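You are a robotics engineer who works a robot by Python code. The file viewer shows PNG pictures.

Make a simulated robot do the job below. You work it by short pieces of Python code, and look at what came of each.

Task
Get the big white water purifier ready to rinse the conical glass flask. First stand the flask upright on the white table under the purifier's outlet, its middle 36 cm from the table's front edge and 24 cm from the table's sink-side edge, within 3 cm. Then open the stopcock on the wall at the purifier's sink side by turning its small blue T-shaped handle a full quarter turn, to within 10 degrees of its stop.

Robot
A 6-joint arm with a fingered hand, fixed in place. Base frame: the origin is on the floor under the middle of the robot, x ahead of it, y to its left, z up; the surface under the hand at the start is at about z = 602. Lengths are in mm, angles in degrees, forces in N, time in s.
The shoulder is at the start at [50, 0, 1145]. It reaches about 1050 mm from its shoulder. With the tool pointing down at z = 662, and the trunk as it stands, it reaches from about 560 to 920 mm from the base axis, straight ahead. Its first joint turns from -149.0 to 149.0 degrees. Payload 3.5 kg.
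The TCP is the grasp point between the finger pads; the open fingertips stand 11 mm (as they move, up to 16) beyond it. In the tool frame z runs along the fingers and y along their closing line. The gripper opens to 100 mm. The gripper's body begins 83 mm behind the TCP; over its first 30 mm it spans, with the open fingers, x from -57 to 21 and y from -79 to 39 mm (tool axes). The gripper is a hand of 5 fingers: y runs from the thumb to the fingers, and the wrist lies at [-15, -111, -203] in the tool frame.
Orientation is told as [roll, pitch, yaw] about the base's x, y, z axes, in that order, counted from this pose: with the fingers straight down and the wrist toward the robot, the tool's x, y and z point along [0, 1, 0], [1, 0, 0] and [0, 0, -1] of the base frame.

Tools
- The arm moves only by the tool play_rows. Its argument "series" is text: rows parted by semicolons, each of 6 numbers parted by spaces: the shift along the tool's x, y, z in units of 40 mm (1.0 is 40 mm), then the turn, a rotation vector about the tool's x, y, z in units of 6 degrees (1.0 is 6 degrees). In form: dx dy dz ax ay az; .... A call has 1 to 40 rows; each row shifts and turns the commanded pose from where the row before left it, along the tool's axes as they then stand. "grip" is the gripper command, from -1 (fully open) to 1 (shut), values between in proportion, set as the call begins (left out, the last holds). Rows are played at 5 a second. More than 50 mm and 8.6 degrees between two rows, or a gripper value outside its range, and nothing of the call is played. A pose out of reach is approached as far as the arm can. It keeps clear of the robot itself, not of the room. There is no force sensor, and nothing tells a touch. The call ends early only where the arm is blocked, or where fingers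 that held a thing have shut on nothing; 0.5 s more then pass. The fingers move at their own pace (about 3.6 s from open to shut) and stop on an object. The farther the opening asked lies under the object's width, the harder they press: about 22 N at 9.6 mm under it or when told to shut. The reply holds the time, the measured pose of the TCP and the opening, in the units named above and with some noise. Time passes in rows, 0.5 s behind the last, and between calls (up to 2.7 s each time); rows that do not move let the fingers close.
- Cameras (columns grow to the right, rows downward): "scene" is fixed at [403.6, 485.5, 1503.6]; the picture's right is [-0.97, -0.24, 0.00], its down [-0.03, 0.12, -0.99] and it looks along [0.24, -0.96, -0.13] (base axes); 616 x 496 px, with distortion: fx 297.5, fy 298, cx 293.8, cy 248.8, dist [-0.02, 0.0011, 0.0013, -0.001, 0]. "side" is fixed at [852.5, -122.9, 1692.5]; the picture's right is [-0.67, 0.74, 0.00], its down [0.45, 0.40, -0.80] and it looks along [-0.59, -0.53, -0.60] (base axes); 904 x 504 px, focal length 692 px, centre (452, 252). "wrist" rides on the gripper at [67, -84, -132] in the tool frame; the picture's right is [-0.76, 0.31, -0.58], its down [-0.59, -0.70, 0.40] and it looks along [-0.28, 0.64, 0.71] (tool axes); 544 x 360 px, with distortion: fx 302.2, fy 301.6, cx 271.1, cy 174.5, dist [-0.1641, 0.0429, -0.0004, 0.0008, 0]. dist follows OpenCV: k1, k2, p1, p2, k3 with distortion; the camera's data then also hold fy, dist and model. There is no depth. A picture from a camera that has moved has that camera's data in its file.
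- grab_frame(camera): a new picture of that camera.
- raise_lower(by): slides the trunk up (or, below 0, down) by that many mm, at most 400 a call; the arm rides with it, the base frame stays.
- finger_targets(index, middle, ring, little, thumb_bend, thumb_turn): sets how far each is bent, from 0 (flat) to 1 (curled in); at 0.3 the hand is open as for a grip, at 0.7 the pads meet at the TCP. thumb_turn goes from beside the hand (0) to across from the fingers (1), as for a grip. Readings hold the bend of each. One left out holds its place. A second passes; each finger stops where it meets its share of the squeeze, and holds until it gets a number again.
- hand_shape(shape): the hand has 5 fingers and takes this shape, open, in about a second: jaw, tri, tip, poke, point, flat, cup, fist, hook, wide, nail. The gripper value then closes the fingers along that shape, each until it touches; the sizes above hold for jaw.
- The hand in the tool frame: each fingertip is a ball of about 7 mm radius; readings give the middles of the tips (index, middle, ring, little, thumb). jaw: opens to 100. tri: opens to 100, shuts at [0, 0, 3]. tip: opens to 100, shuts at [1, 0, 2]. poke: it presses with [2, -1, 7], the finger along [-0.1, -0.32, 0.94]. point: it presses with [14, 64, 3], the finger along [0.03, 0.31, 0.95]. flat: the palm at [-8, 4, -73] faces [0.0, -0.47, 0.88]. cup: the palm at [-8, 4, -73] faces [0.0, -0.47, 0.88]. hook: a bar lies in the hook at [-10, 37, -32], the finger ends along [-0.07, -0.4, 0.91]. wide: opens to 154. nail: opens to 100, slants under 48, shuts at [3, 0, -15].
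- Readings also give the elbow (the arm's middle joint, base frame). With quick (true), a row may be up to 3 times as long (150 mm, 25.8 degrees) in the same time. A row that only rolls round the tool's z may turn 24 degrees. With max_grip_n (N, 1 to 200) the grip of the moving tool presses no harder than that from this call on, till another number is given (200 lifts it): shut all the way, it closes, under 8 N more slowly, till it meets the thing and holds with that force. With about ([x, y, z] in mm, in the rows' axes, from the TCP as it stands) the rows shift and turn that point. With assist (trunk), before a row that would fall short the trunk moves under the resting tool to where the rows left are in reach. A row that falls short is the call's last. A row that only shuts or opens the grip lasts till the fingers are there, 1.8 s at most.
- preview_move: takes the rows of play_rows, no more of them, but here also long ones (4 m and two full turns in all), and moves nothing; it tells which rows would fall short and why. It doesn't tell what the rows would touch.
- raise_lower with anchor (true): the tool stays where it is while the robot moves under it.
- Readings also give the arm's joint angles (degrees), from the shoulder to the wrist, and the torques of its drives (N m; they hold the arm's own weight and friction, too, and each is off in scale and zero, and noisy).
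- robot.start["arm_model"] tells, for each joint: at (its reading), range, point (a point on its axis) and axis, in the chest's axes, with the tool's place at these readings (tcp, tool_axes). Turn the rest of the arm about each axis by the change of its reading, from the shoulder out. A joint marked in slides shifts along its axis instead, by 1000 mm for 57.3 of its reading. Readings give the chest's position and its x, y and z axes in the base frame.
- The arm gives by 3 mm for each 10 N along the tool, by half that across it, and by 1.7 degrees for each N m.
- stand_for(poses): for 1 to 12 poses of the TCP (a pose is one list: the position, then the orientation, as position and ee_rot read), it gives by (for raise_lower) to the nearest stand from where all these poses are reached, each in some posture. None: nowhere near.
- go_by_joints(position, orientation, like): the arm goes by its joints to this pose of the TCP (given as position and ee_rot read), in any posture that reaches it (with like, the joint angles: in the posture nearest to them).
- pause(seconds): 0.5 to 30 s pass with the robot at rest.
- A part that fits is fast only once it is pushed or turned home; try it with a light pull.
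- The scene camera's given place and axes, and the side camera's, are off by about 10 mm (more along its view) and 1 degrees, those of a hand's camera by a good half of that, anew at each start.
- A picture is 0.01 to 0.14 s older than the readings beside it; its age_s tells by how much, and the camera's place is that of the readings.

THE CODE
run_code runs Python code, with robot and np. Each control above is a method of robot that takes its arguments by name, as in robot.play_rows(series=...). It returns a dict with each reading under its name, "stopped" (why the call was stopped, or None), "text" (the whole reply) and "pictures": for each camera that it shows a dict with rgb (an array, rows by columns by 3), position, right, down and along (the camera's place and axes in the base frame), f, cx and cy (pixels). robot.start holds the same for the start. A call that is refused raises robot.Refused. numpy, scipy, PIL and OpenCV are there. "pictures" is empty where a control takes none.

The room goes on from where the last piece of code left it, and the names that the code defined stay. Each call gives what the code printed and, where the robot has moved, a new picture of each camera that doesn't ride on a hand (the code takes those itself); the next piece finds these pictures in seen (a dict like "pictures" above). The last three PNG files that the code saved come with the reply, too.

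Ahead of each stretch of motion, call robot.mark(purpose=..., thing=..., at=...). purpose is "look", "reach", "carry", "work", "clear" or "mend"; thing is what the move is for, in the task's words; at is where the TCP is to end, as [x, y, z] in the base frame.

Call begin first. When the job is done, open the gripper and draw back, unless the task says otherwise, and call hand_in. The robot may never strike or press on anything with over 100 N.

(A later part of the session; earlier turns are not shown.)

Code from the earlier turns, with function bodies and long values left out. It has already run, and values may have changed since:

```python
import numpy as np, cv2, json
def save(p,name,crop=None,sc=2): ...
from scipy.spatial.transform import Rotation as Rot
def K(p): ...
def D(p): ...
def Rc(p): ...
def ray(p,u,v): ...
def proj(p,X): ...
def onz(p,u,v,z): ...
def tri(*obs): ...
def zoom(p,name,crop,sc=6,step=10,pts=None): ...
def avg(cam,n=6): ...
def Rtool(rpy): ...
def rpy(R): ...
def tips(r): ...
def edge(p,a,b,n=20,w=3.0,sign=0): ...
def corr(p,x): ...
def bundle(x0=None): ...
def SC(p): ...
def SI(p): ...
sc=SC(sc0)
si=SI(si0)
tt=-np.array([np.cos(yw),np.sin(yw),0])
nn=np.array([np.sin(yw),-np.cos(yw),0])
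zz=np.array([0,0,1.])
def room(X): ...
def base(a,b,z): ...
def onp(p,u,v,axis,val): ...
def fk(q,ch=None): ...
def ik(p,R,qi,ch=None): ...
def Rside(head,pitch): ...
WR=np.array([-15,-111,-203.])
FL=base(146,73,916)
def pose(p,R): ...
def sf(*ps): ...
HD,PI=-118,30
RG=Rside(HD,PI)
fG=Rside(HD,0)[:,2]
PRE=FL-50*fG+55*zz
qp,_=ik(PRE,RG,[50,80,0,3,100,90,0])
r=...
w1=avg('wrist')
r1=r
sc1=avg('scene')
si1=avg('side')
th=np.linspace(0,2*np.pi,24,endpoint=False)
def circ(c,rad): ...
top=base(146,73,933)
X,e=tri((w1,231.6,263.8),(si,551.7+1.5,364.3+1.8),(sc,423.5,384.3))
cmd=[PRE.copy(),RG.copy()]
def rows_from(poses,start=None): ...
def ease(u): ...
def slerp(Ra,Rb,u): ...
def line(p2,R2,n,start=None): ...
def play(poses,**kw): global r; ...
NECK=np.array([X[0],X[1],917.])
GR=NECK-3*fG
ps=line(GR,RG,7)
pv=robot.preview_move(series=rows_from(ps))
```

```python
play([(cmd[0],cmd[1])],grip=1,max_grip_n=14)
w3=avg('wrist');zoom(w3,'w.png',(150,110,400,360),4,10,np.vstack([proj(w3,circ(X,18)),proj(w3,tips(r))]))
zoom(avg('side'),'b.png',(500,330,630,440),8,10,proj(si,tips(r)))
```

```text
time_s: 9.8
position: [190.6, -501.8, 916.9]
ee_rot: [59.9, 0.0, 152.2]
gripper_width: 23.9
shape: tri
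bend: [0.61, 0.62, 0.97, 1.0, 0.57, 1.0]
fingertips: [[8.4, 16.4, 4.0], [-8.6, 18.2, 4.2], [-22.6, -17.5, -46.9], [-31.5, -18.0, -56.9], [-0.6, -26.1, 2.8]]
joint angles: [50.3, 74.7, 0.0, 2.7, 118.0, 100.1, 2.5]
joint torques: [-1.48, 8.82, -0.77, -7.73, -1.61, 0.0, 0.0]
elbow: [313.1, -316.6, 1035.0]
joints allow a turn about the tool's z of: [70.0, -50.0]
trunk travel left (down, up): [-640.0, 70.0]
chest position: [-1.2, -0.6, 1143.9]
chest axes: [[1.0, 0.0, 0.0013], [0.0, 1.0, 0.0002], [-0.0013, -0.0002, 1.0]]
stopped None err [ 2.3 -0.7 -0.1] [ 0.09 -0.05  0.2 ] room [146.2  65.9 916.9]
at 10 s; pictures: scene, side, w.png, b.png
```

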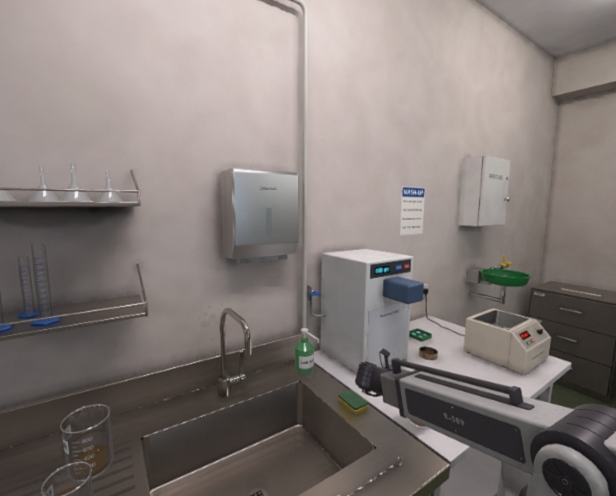

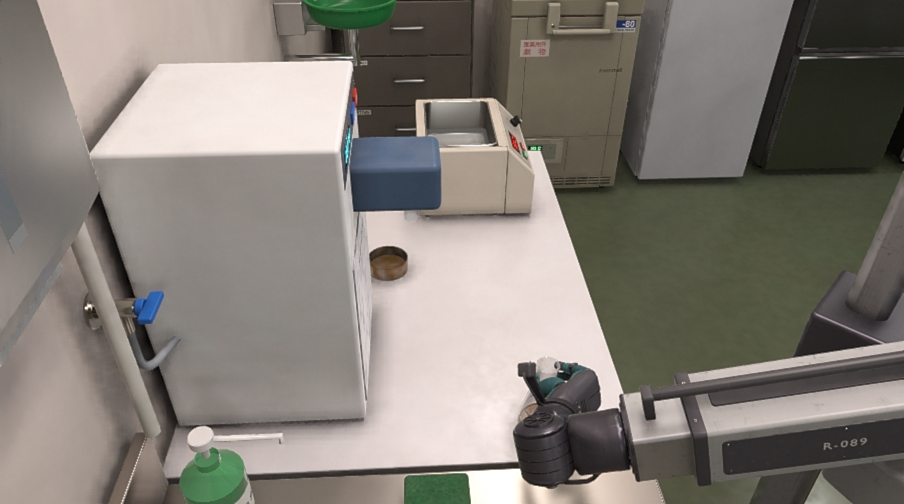

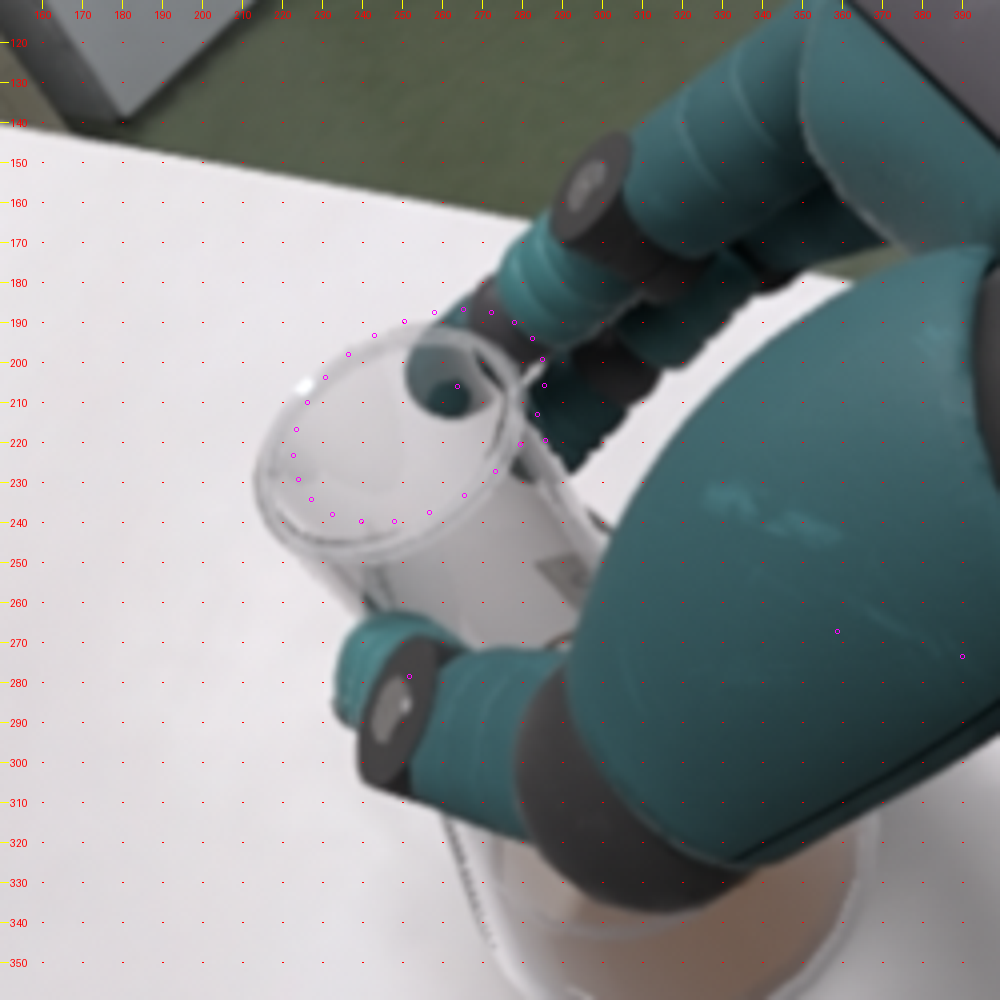

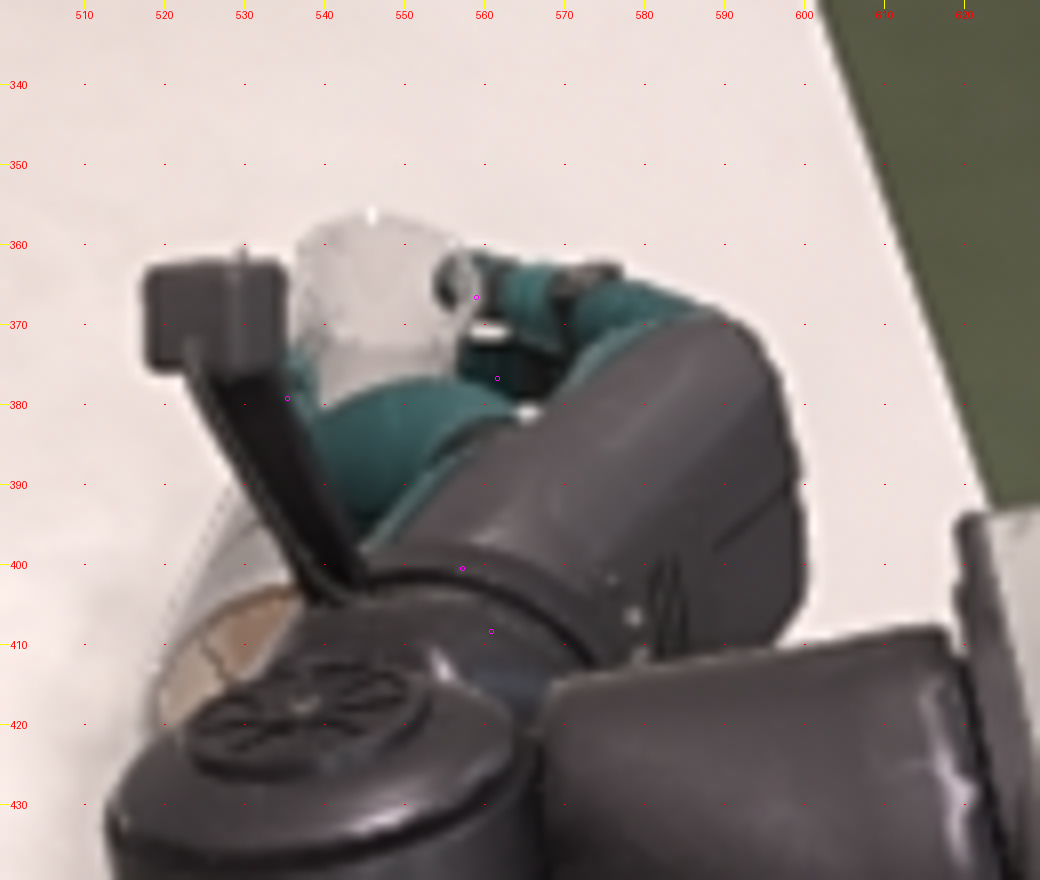

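```python
RT=Rside(-72,30);fT=Rside(-72,0)[:,2]
off=RG.T@(2.5*fG)+np.array([0,-4.4,0])
PL=base(358.5,237,917)-RT@off;PL[2]=917
robot.mark(purpose='carry',thing='conical glass flask',at=[float(v) for v in PL])
dirn=(PL-GR)/np.linalg.norm(PL-GR)
play(line(GR+25*zz+4*dirn,RG,4))
w4=avg('wrist');zoom(w4,'w.png',(150,110,400,360),4,10)
```

```text
time_s: 10.9
position: [188.9, -506.9, 942.4]
ee_rot: [59.8, -0.1, 152.2]
gripper_width: 24.4
shape: tri
bend: [0.63, 0.62, 1.0, 1.0, 0.56, 1.0]
fingertips: [[8.7, 17.0, 3.8], [-9.1, 16.8, 4.9], [-23.2, -20.1, -54.2], [-31.8, -17.1, -62.0], [0.4, -24.9, 3.7]]
joint angles: [50.7, 77.4, 0.0, 2.5, 117.5, 101.1, -0.2]
joint torques: [-1.73, 8.47, -1.02, -6.24, -2.14, 0.1, 0.17]
elbow: [312.2, -319.7, 1050.9]
joints allow a turn about the tool's z of: [70.0, -50.0]
trunk travel left (down, up): [-640.0, 70.0]
chest position: [-1.2, -0.7, 1143.9]
chest axes: [[1.0, 0.0, 0.0012], [0.0, 1.0, 0.0003], [-0.0012, -0.0003, 1.0]]
stopped None err [ 0.2 -1.9  0.4] [ 0.22 -0.01  0.2 ] room [148.6  70.7 942.4]
at 11 s; pictures: scene, side, w.png
```

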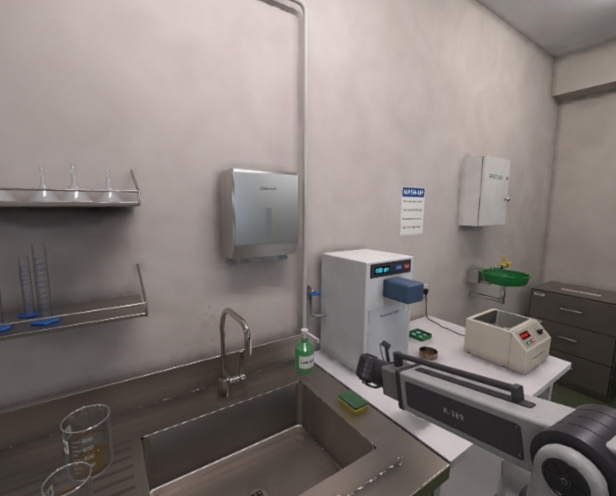

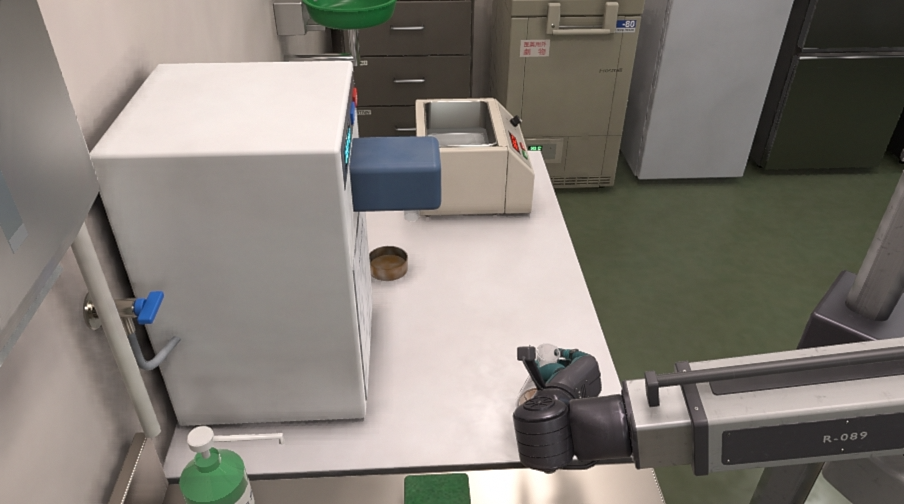

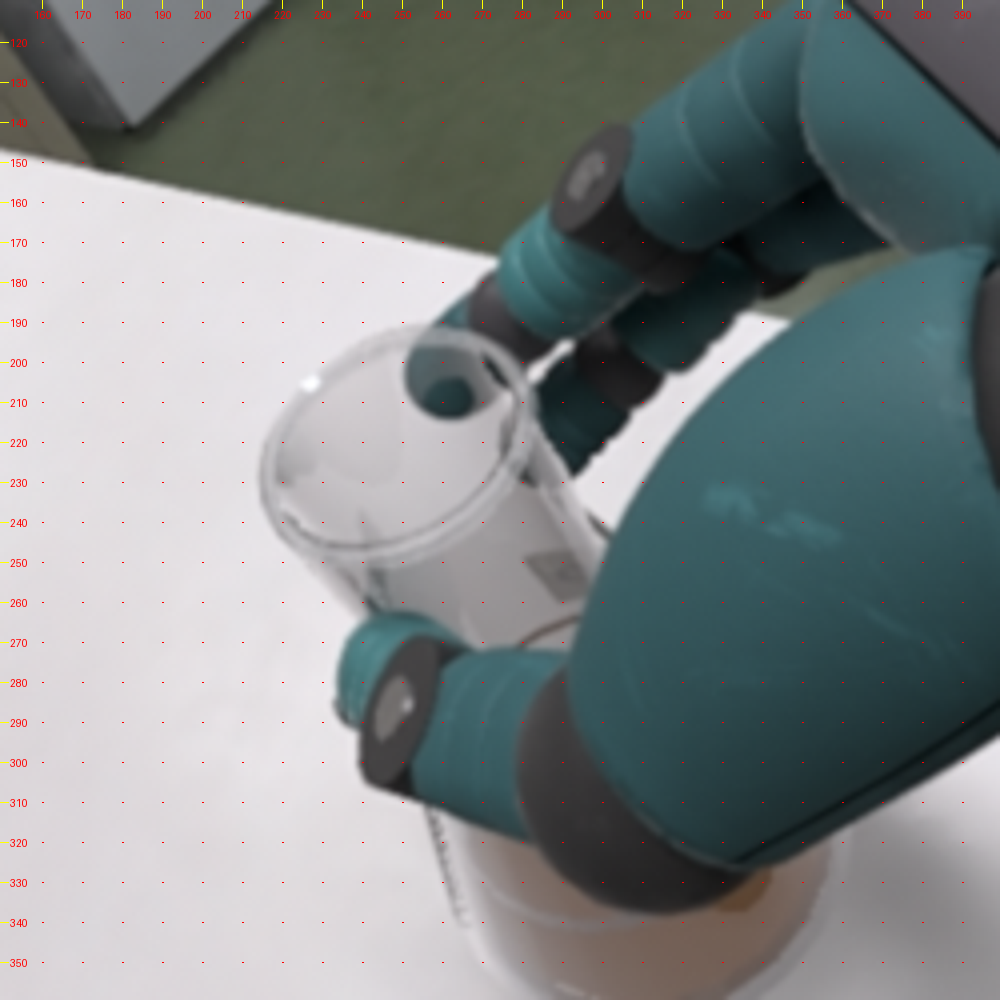

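```python
ps=line(PL+18*zz,RT,14)
ps=[(p+zz*10*np.sin(np.pi*(i+1)/14),R) for i,(p,R) in enumerate(ps)]
pv=robot.preview_move(series=rows_from(ps));print(pv['text'])
print([room(p+R@WR).tolist() for p,R in ps[::3]])
if 'every row is in reach' in pv['text']:
    play(ps)
    w5=avg('wrist');zoom(w5,'w.png',(150,110,400,360),4,10)
    si5=avg('side');sc5=avg('scene')
    zoom(si5,'b.png',(360,250,500,390),8,10,np.vstack([proj(si,circ(base(360,240,798+18+8),40)),proj(si,circ(base(360,240,933+18),18))]))
    zoom(sc5,'c.png',(350,310,450,400),10,10,np.vstack([proj(sc,circ(base(360,240,798+18+8),40)),proj(sc,circ(base(360,240,933+18),18))]))
```

```text
every row is in reach
fingertips at the last pose, as now bent (base frame): [[202.0, -785.0, 940.0], [199.0, -776.0, 925.0], [217.0, -710.0, 942.0], [211.0, -700.0, 938.0], [241.0, -767.0, 933.0]]
[[201.2, -136.1, 1032.6], [208.1, -110.1, 1036.9], [218.8, -57.3, 1037.0], [231.4, 7.9, 1032.7], [241.2, 53.4, 1025.8]]
time_s: 14.3
position: [215.6, -773.2, 932.7]
ee_rot: [59.8, 0.1, -162.1]
gripper_width: 24.4
shape: tri
bend: [0.63, 0.62, 1.0, 1.0, 0.56, 1.0]
fingertips: [[8.7, 17.0, 3.8], [-9.1, 16.8, 4.9], [-23.2, -20.1, -54.2], [-31.8, -17.1, -62.0], [0.4, -24.9, 3.7]]
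joint angles: [68.9, 78.7, 0.0, 7.8, 112.6, 43.7, -27.8]
joint torques: [-1.39, 12.04, -0.75, -5.96, -1.48, -0.36, 0.15]
elbow: [230.7, -472.7, 1042.8]
joints allow a turn about the tool's z of: [60.0, -250.0]
trunk travel left (down, up): [-640.0, 70.0]
chest position: [-1.1, -0.3, 1143.6]
chest axes: [[1.0, 0.0, 0.0014], [0.0, 1.0, 0.0008], [-0.0014, -0.0008, 1.0]]
stopped None err [-0.3 -1.4 -2.3] [ 0.22 -0.03 -0.1 ] room [355.  241.  932.7]
at 14 s; pictures: scene, side, w.png, b.png, c.png
```

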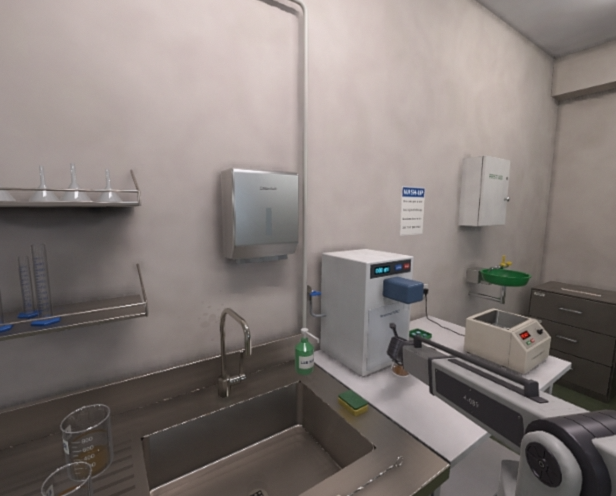

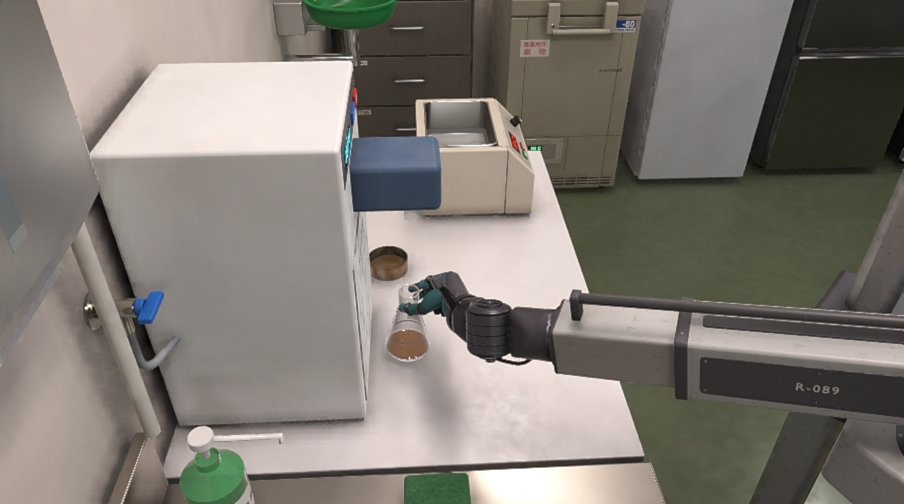

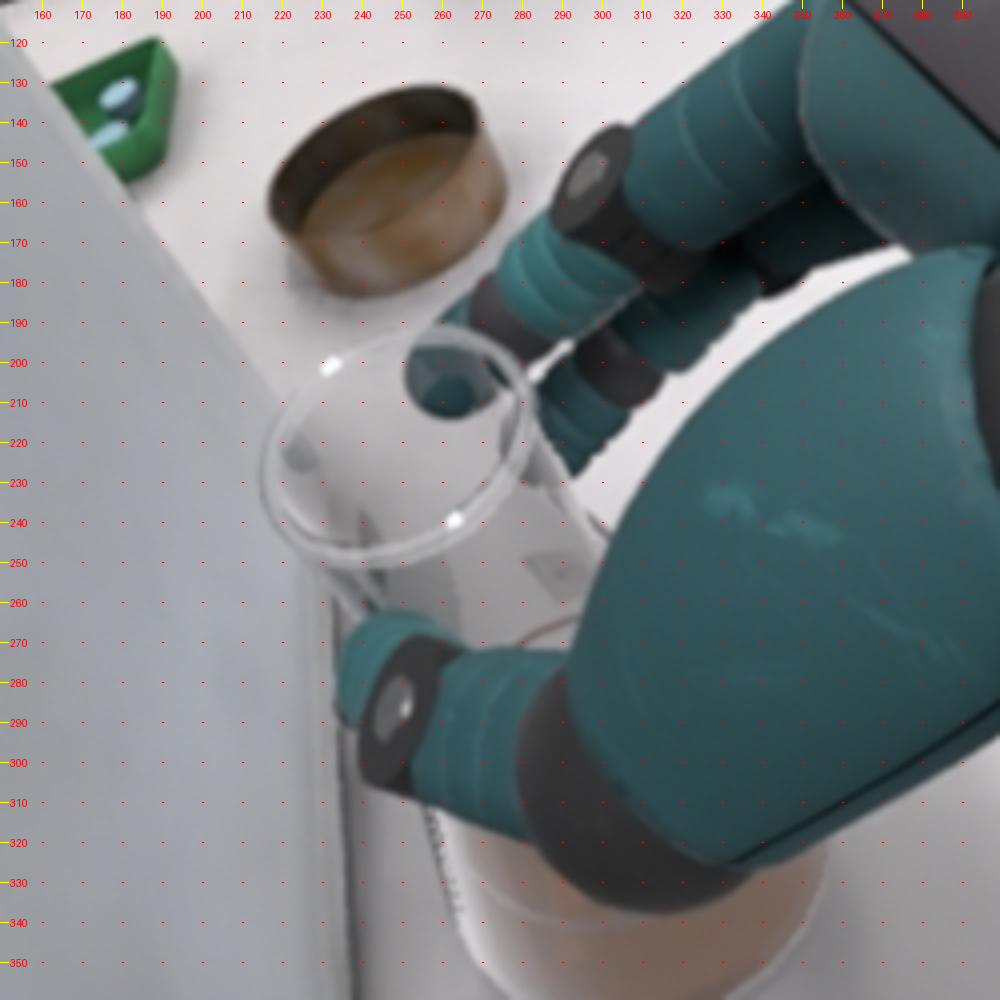

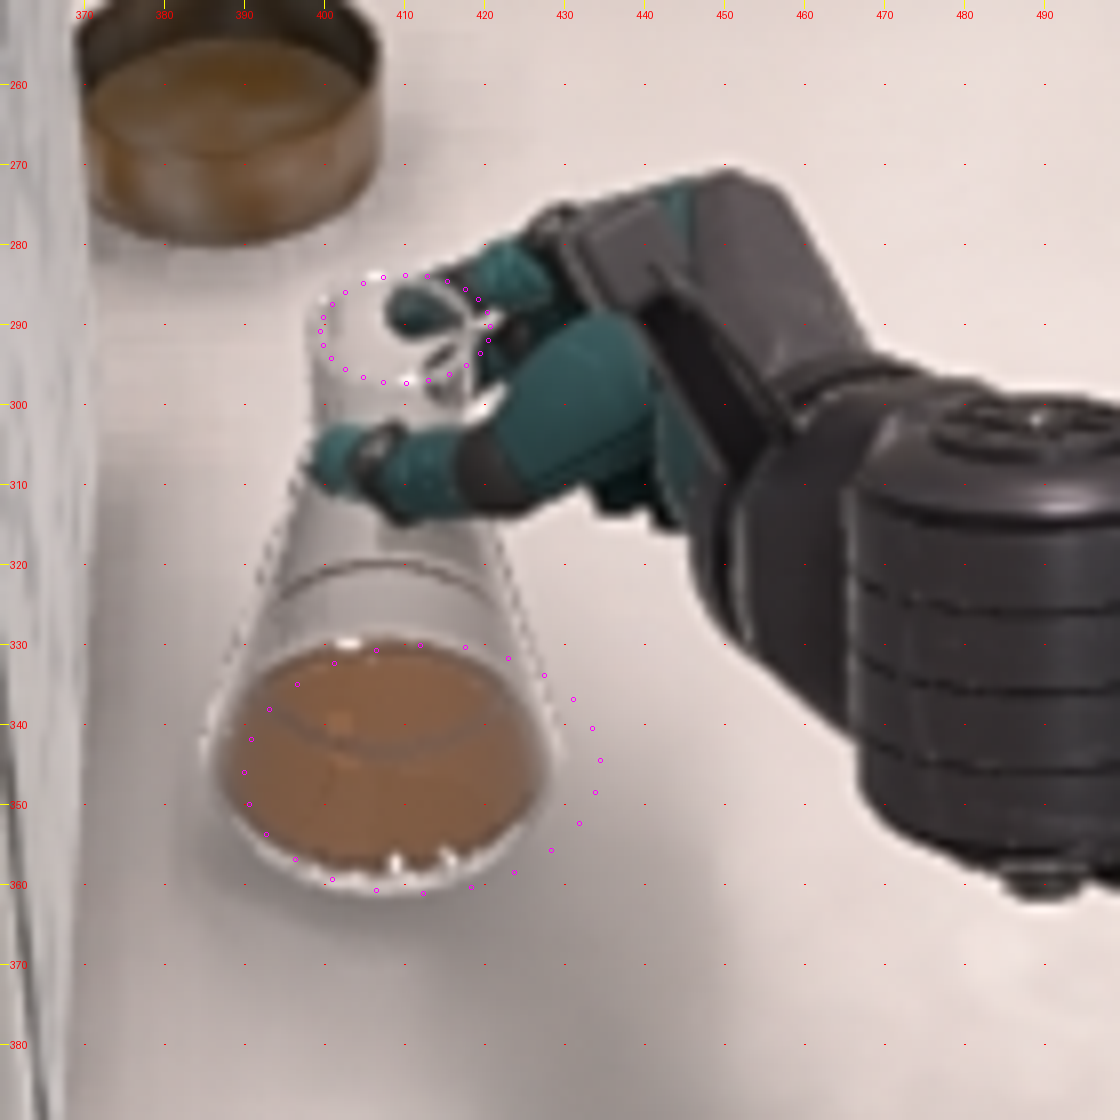

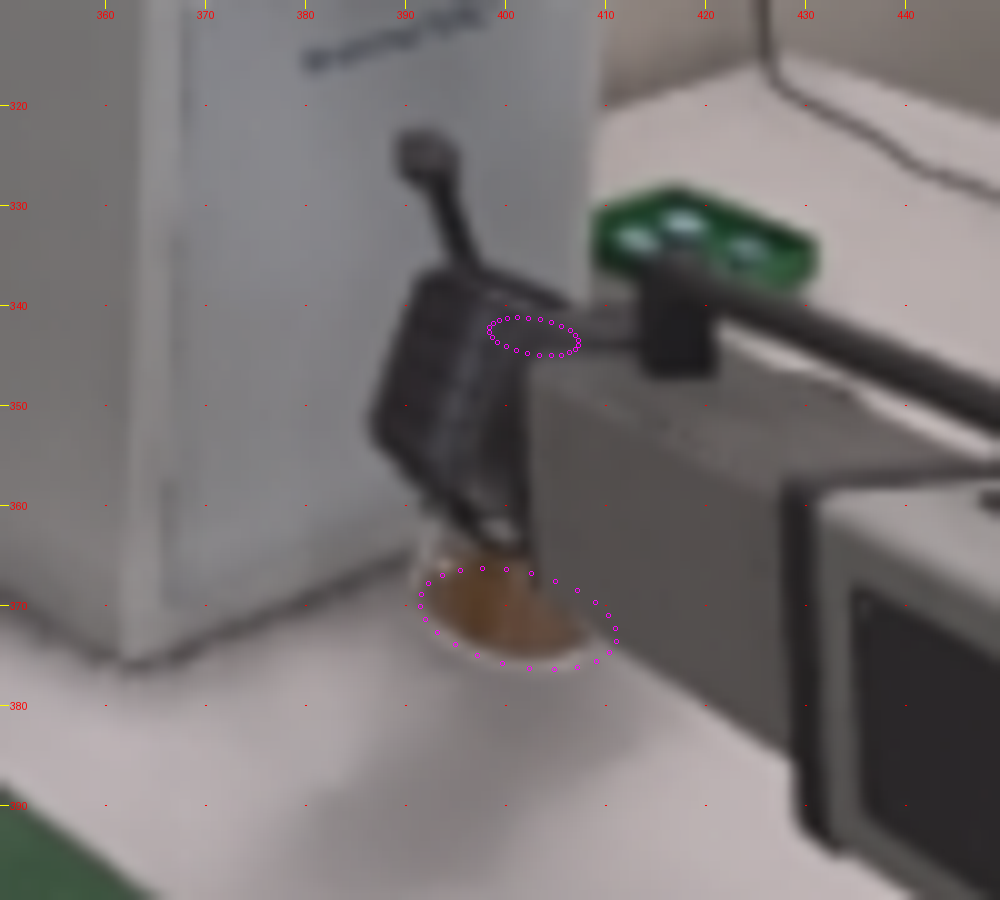

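```python
RT2=Rot.from_rotvec(-tt*np.radians(3)).as_matrix()@RT
PL2=PL-1.5*nn;PL2[2]=917.5
play(line(PL2,RT2,6))
w6=avg('wrist');zoom(w6,'w.png',(150,110,400,360),4,10)
si6=avg('side')
zoom(si6,'b.png',(360,250,500,390),8,10,np.vstack([proj(si,circ(base(360,240,798+8),40)),proj(si,circ(base(360,240,933),18))]))
```

```text
time_s: 15.8
position: [215.0, -772.3, 916.4]
ee_rot: [57.5, -1.1, -161.9]
gripper_width: 24.4
shape: tri
bend: [0.63, 0.62, 1.0, 1.0, 0.56, 1.0]
fingertips: [[8.7, 17.0, 3.8], [-9.1, 16.8, 4.9], [-22.4, -19.7, -54.7], [-31.8, -17.1, -62.0], [0.4, -24.9, 3.7]]
joint angles: [68.9, 77.6, 0.0, 8.1, 112.5, 44.4, -29.3]
joint torques: [-1.13, 10.34, -0.94, -6.4, -1.29, -0.41, 0.05]
elbow: [233.7, -477.9, 1033.3]
joints allow a turn about the tool's z of: [60.0, -240.0]
trunk travel left (down, up): [-640.0, 70.0]
chest position: [-1.2, -0.2, 1143.7]
chest axes: [[1.0, 0.0, 0.0015], [0.0, 1.0, 0.0007], [-0.0015, -0.0007, 1.0]]
stopped None err [ 0.1 -1.6 -1.1] [-0.07 -0.31  0.07] room [354.  240.8 916.4]
at 16 s; pictures: scene, side, w.png, b.png
```

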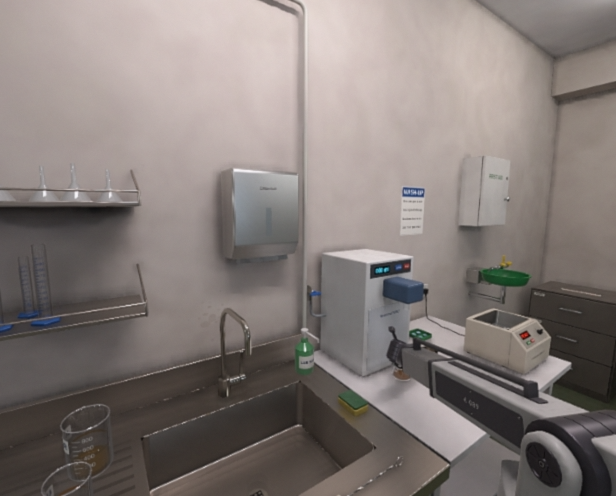

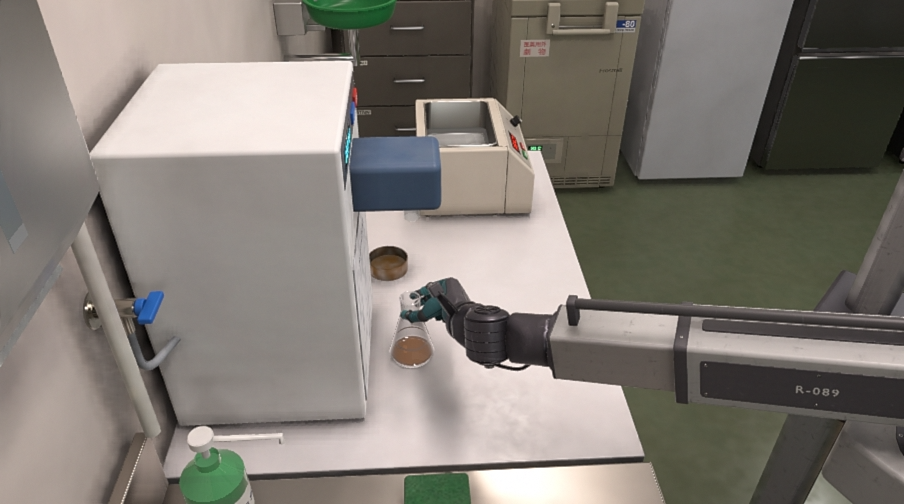

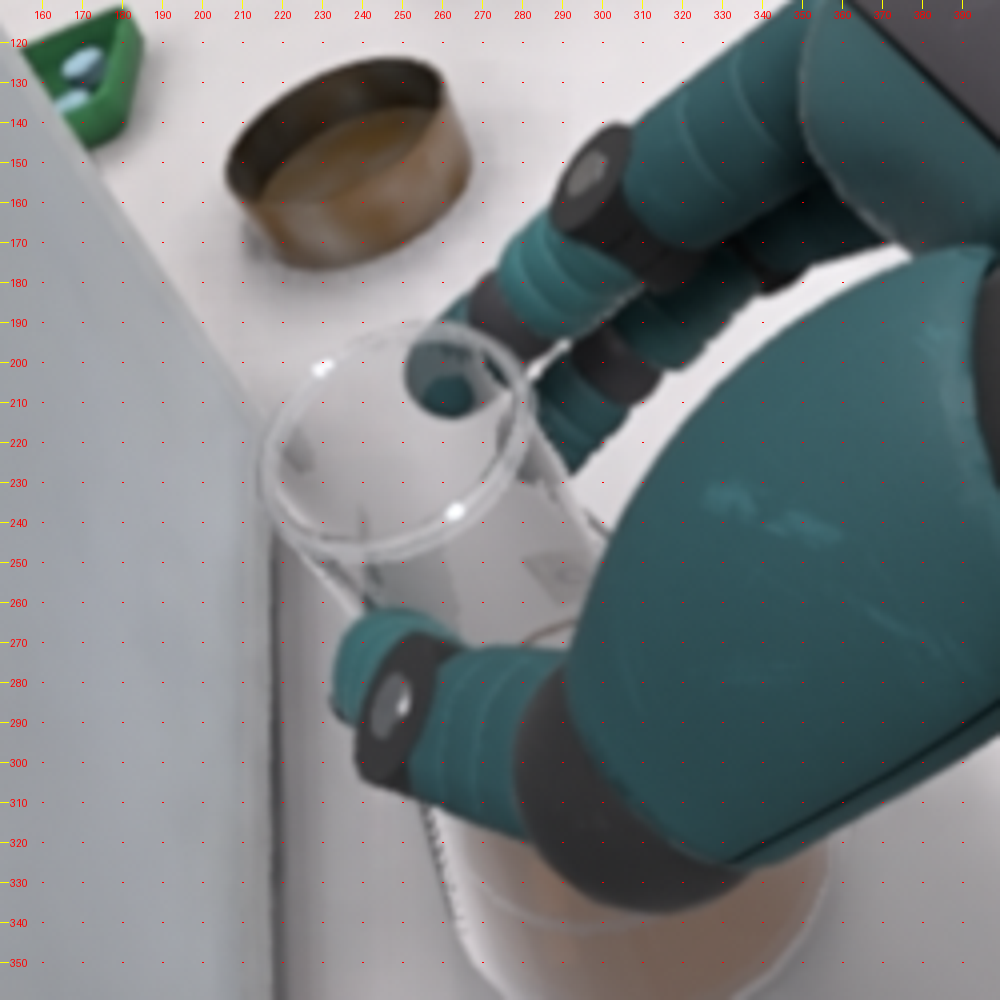

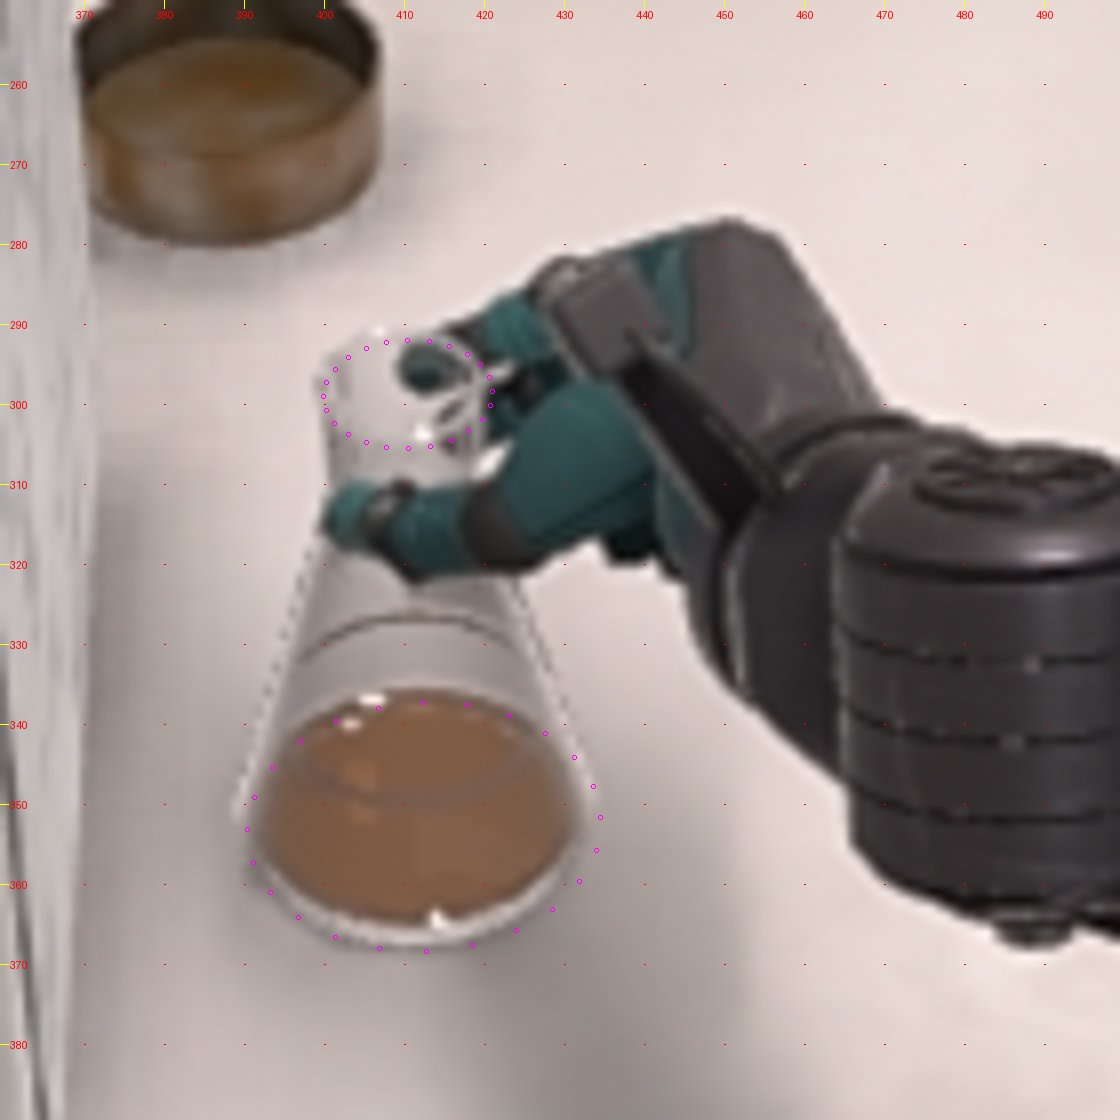

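```python
BK=PL2-70*fT+55*zz
robot.mark(purpose='clear',thing='conical glass flask',at=[float(v) for v in BK])
play([(cmd[0],cmd[1])],grip=-0.3)
w7=avg('wrist');zoom(w7,'w.png',(150,110,400,360),4,10,proj(w7,tips(r)))
si7=avg('side');r7=r
zoom(si7,'b.png',(360,250,500,390),8,10,np.vstack([proj(si,circ(base(360,240,798+8),40)),proj(si,circ(base(360,240,933),18)),proj(si,tips(r))]))
sc7=avg('scene',12)
zoom(sc7,'c.png',(295,275,335,320),22,5)
```

```text
time_s: 17.6
position: [214.8, -772.2, 916.1]
ee_rot: [57.5, -1.1, -161.9]
gripper_width: 66.5
shape: tri
bend: [0.44, 0.44, 0.94, 0.97, 0.44, 1.0]
fingertips: [[8.8, 38.5, 4.6], [-7.8, 40.2, 4.5], [-24.4, -16.7, -40.6], [-33.4, -15.1, -50.5], [-0.4, -40.8, 3.0]]
joint angles: [68.9, 77.5, 0.0, 8.1, 112.4, 44.4, -29.3]
joint torques: [-1.31, 11.13, -1.03, -5.75, -1.36, -0.32, 0.05]
elbow: [234.5, -475.8, 1029.9]
joints allow a turn about the tool's z of: [60.0, -240.0]
trunk travel left (down, up): [-640.0, 70.0]
chest position: [-1.1, -0.2, 1143.6]
chest axes: [[1.0, 0.0, 0.0014], [0.0, 1.0, 0.0007], [-0.0014, -0.0007, 1.0]]
stopped None err [-0.1 -1.5 -1.4] [-0.07 -0.31  0.07] room [353.8 240.9 916.1]
at 18 s; pictures: scene, side, w.png, b.png, c.png
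```

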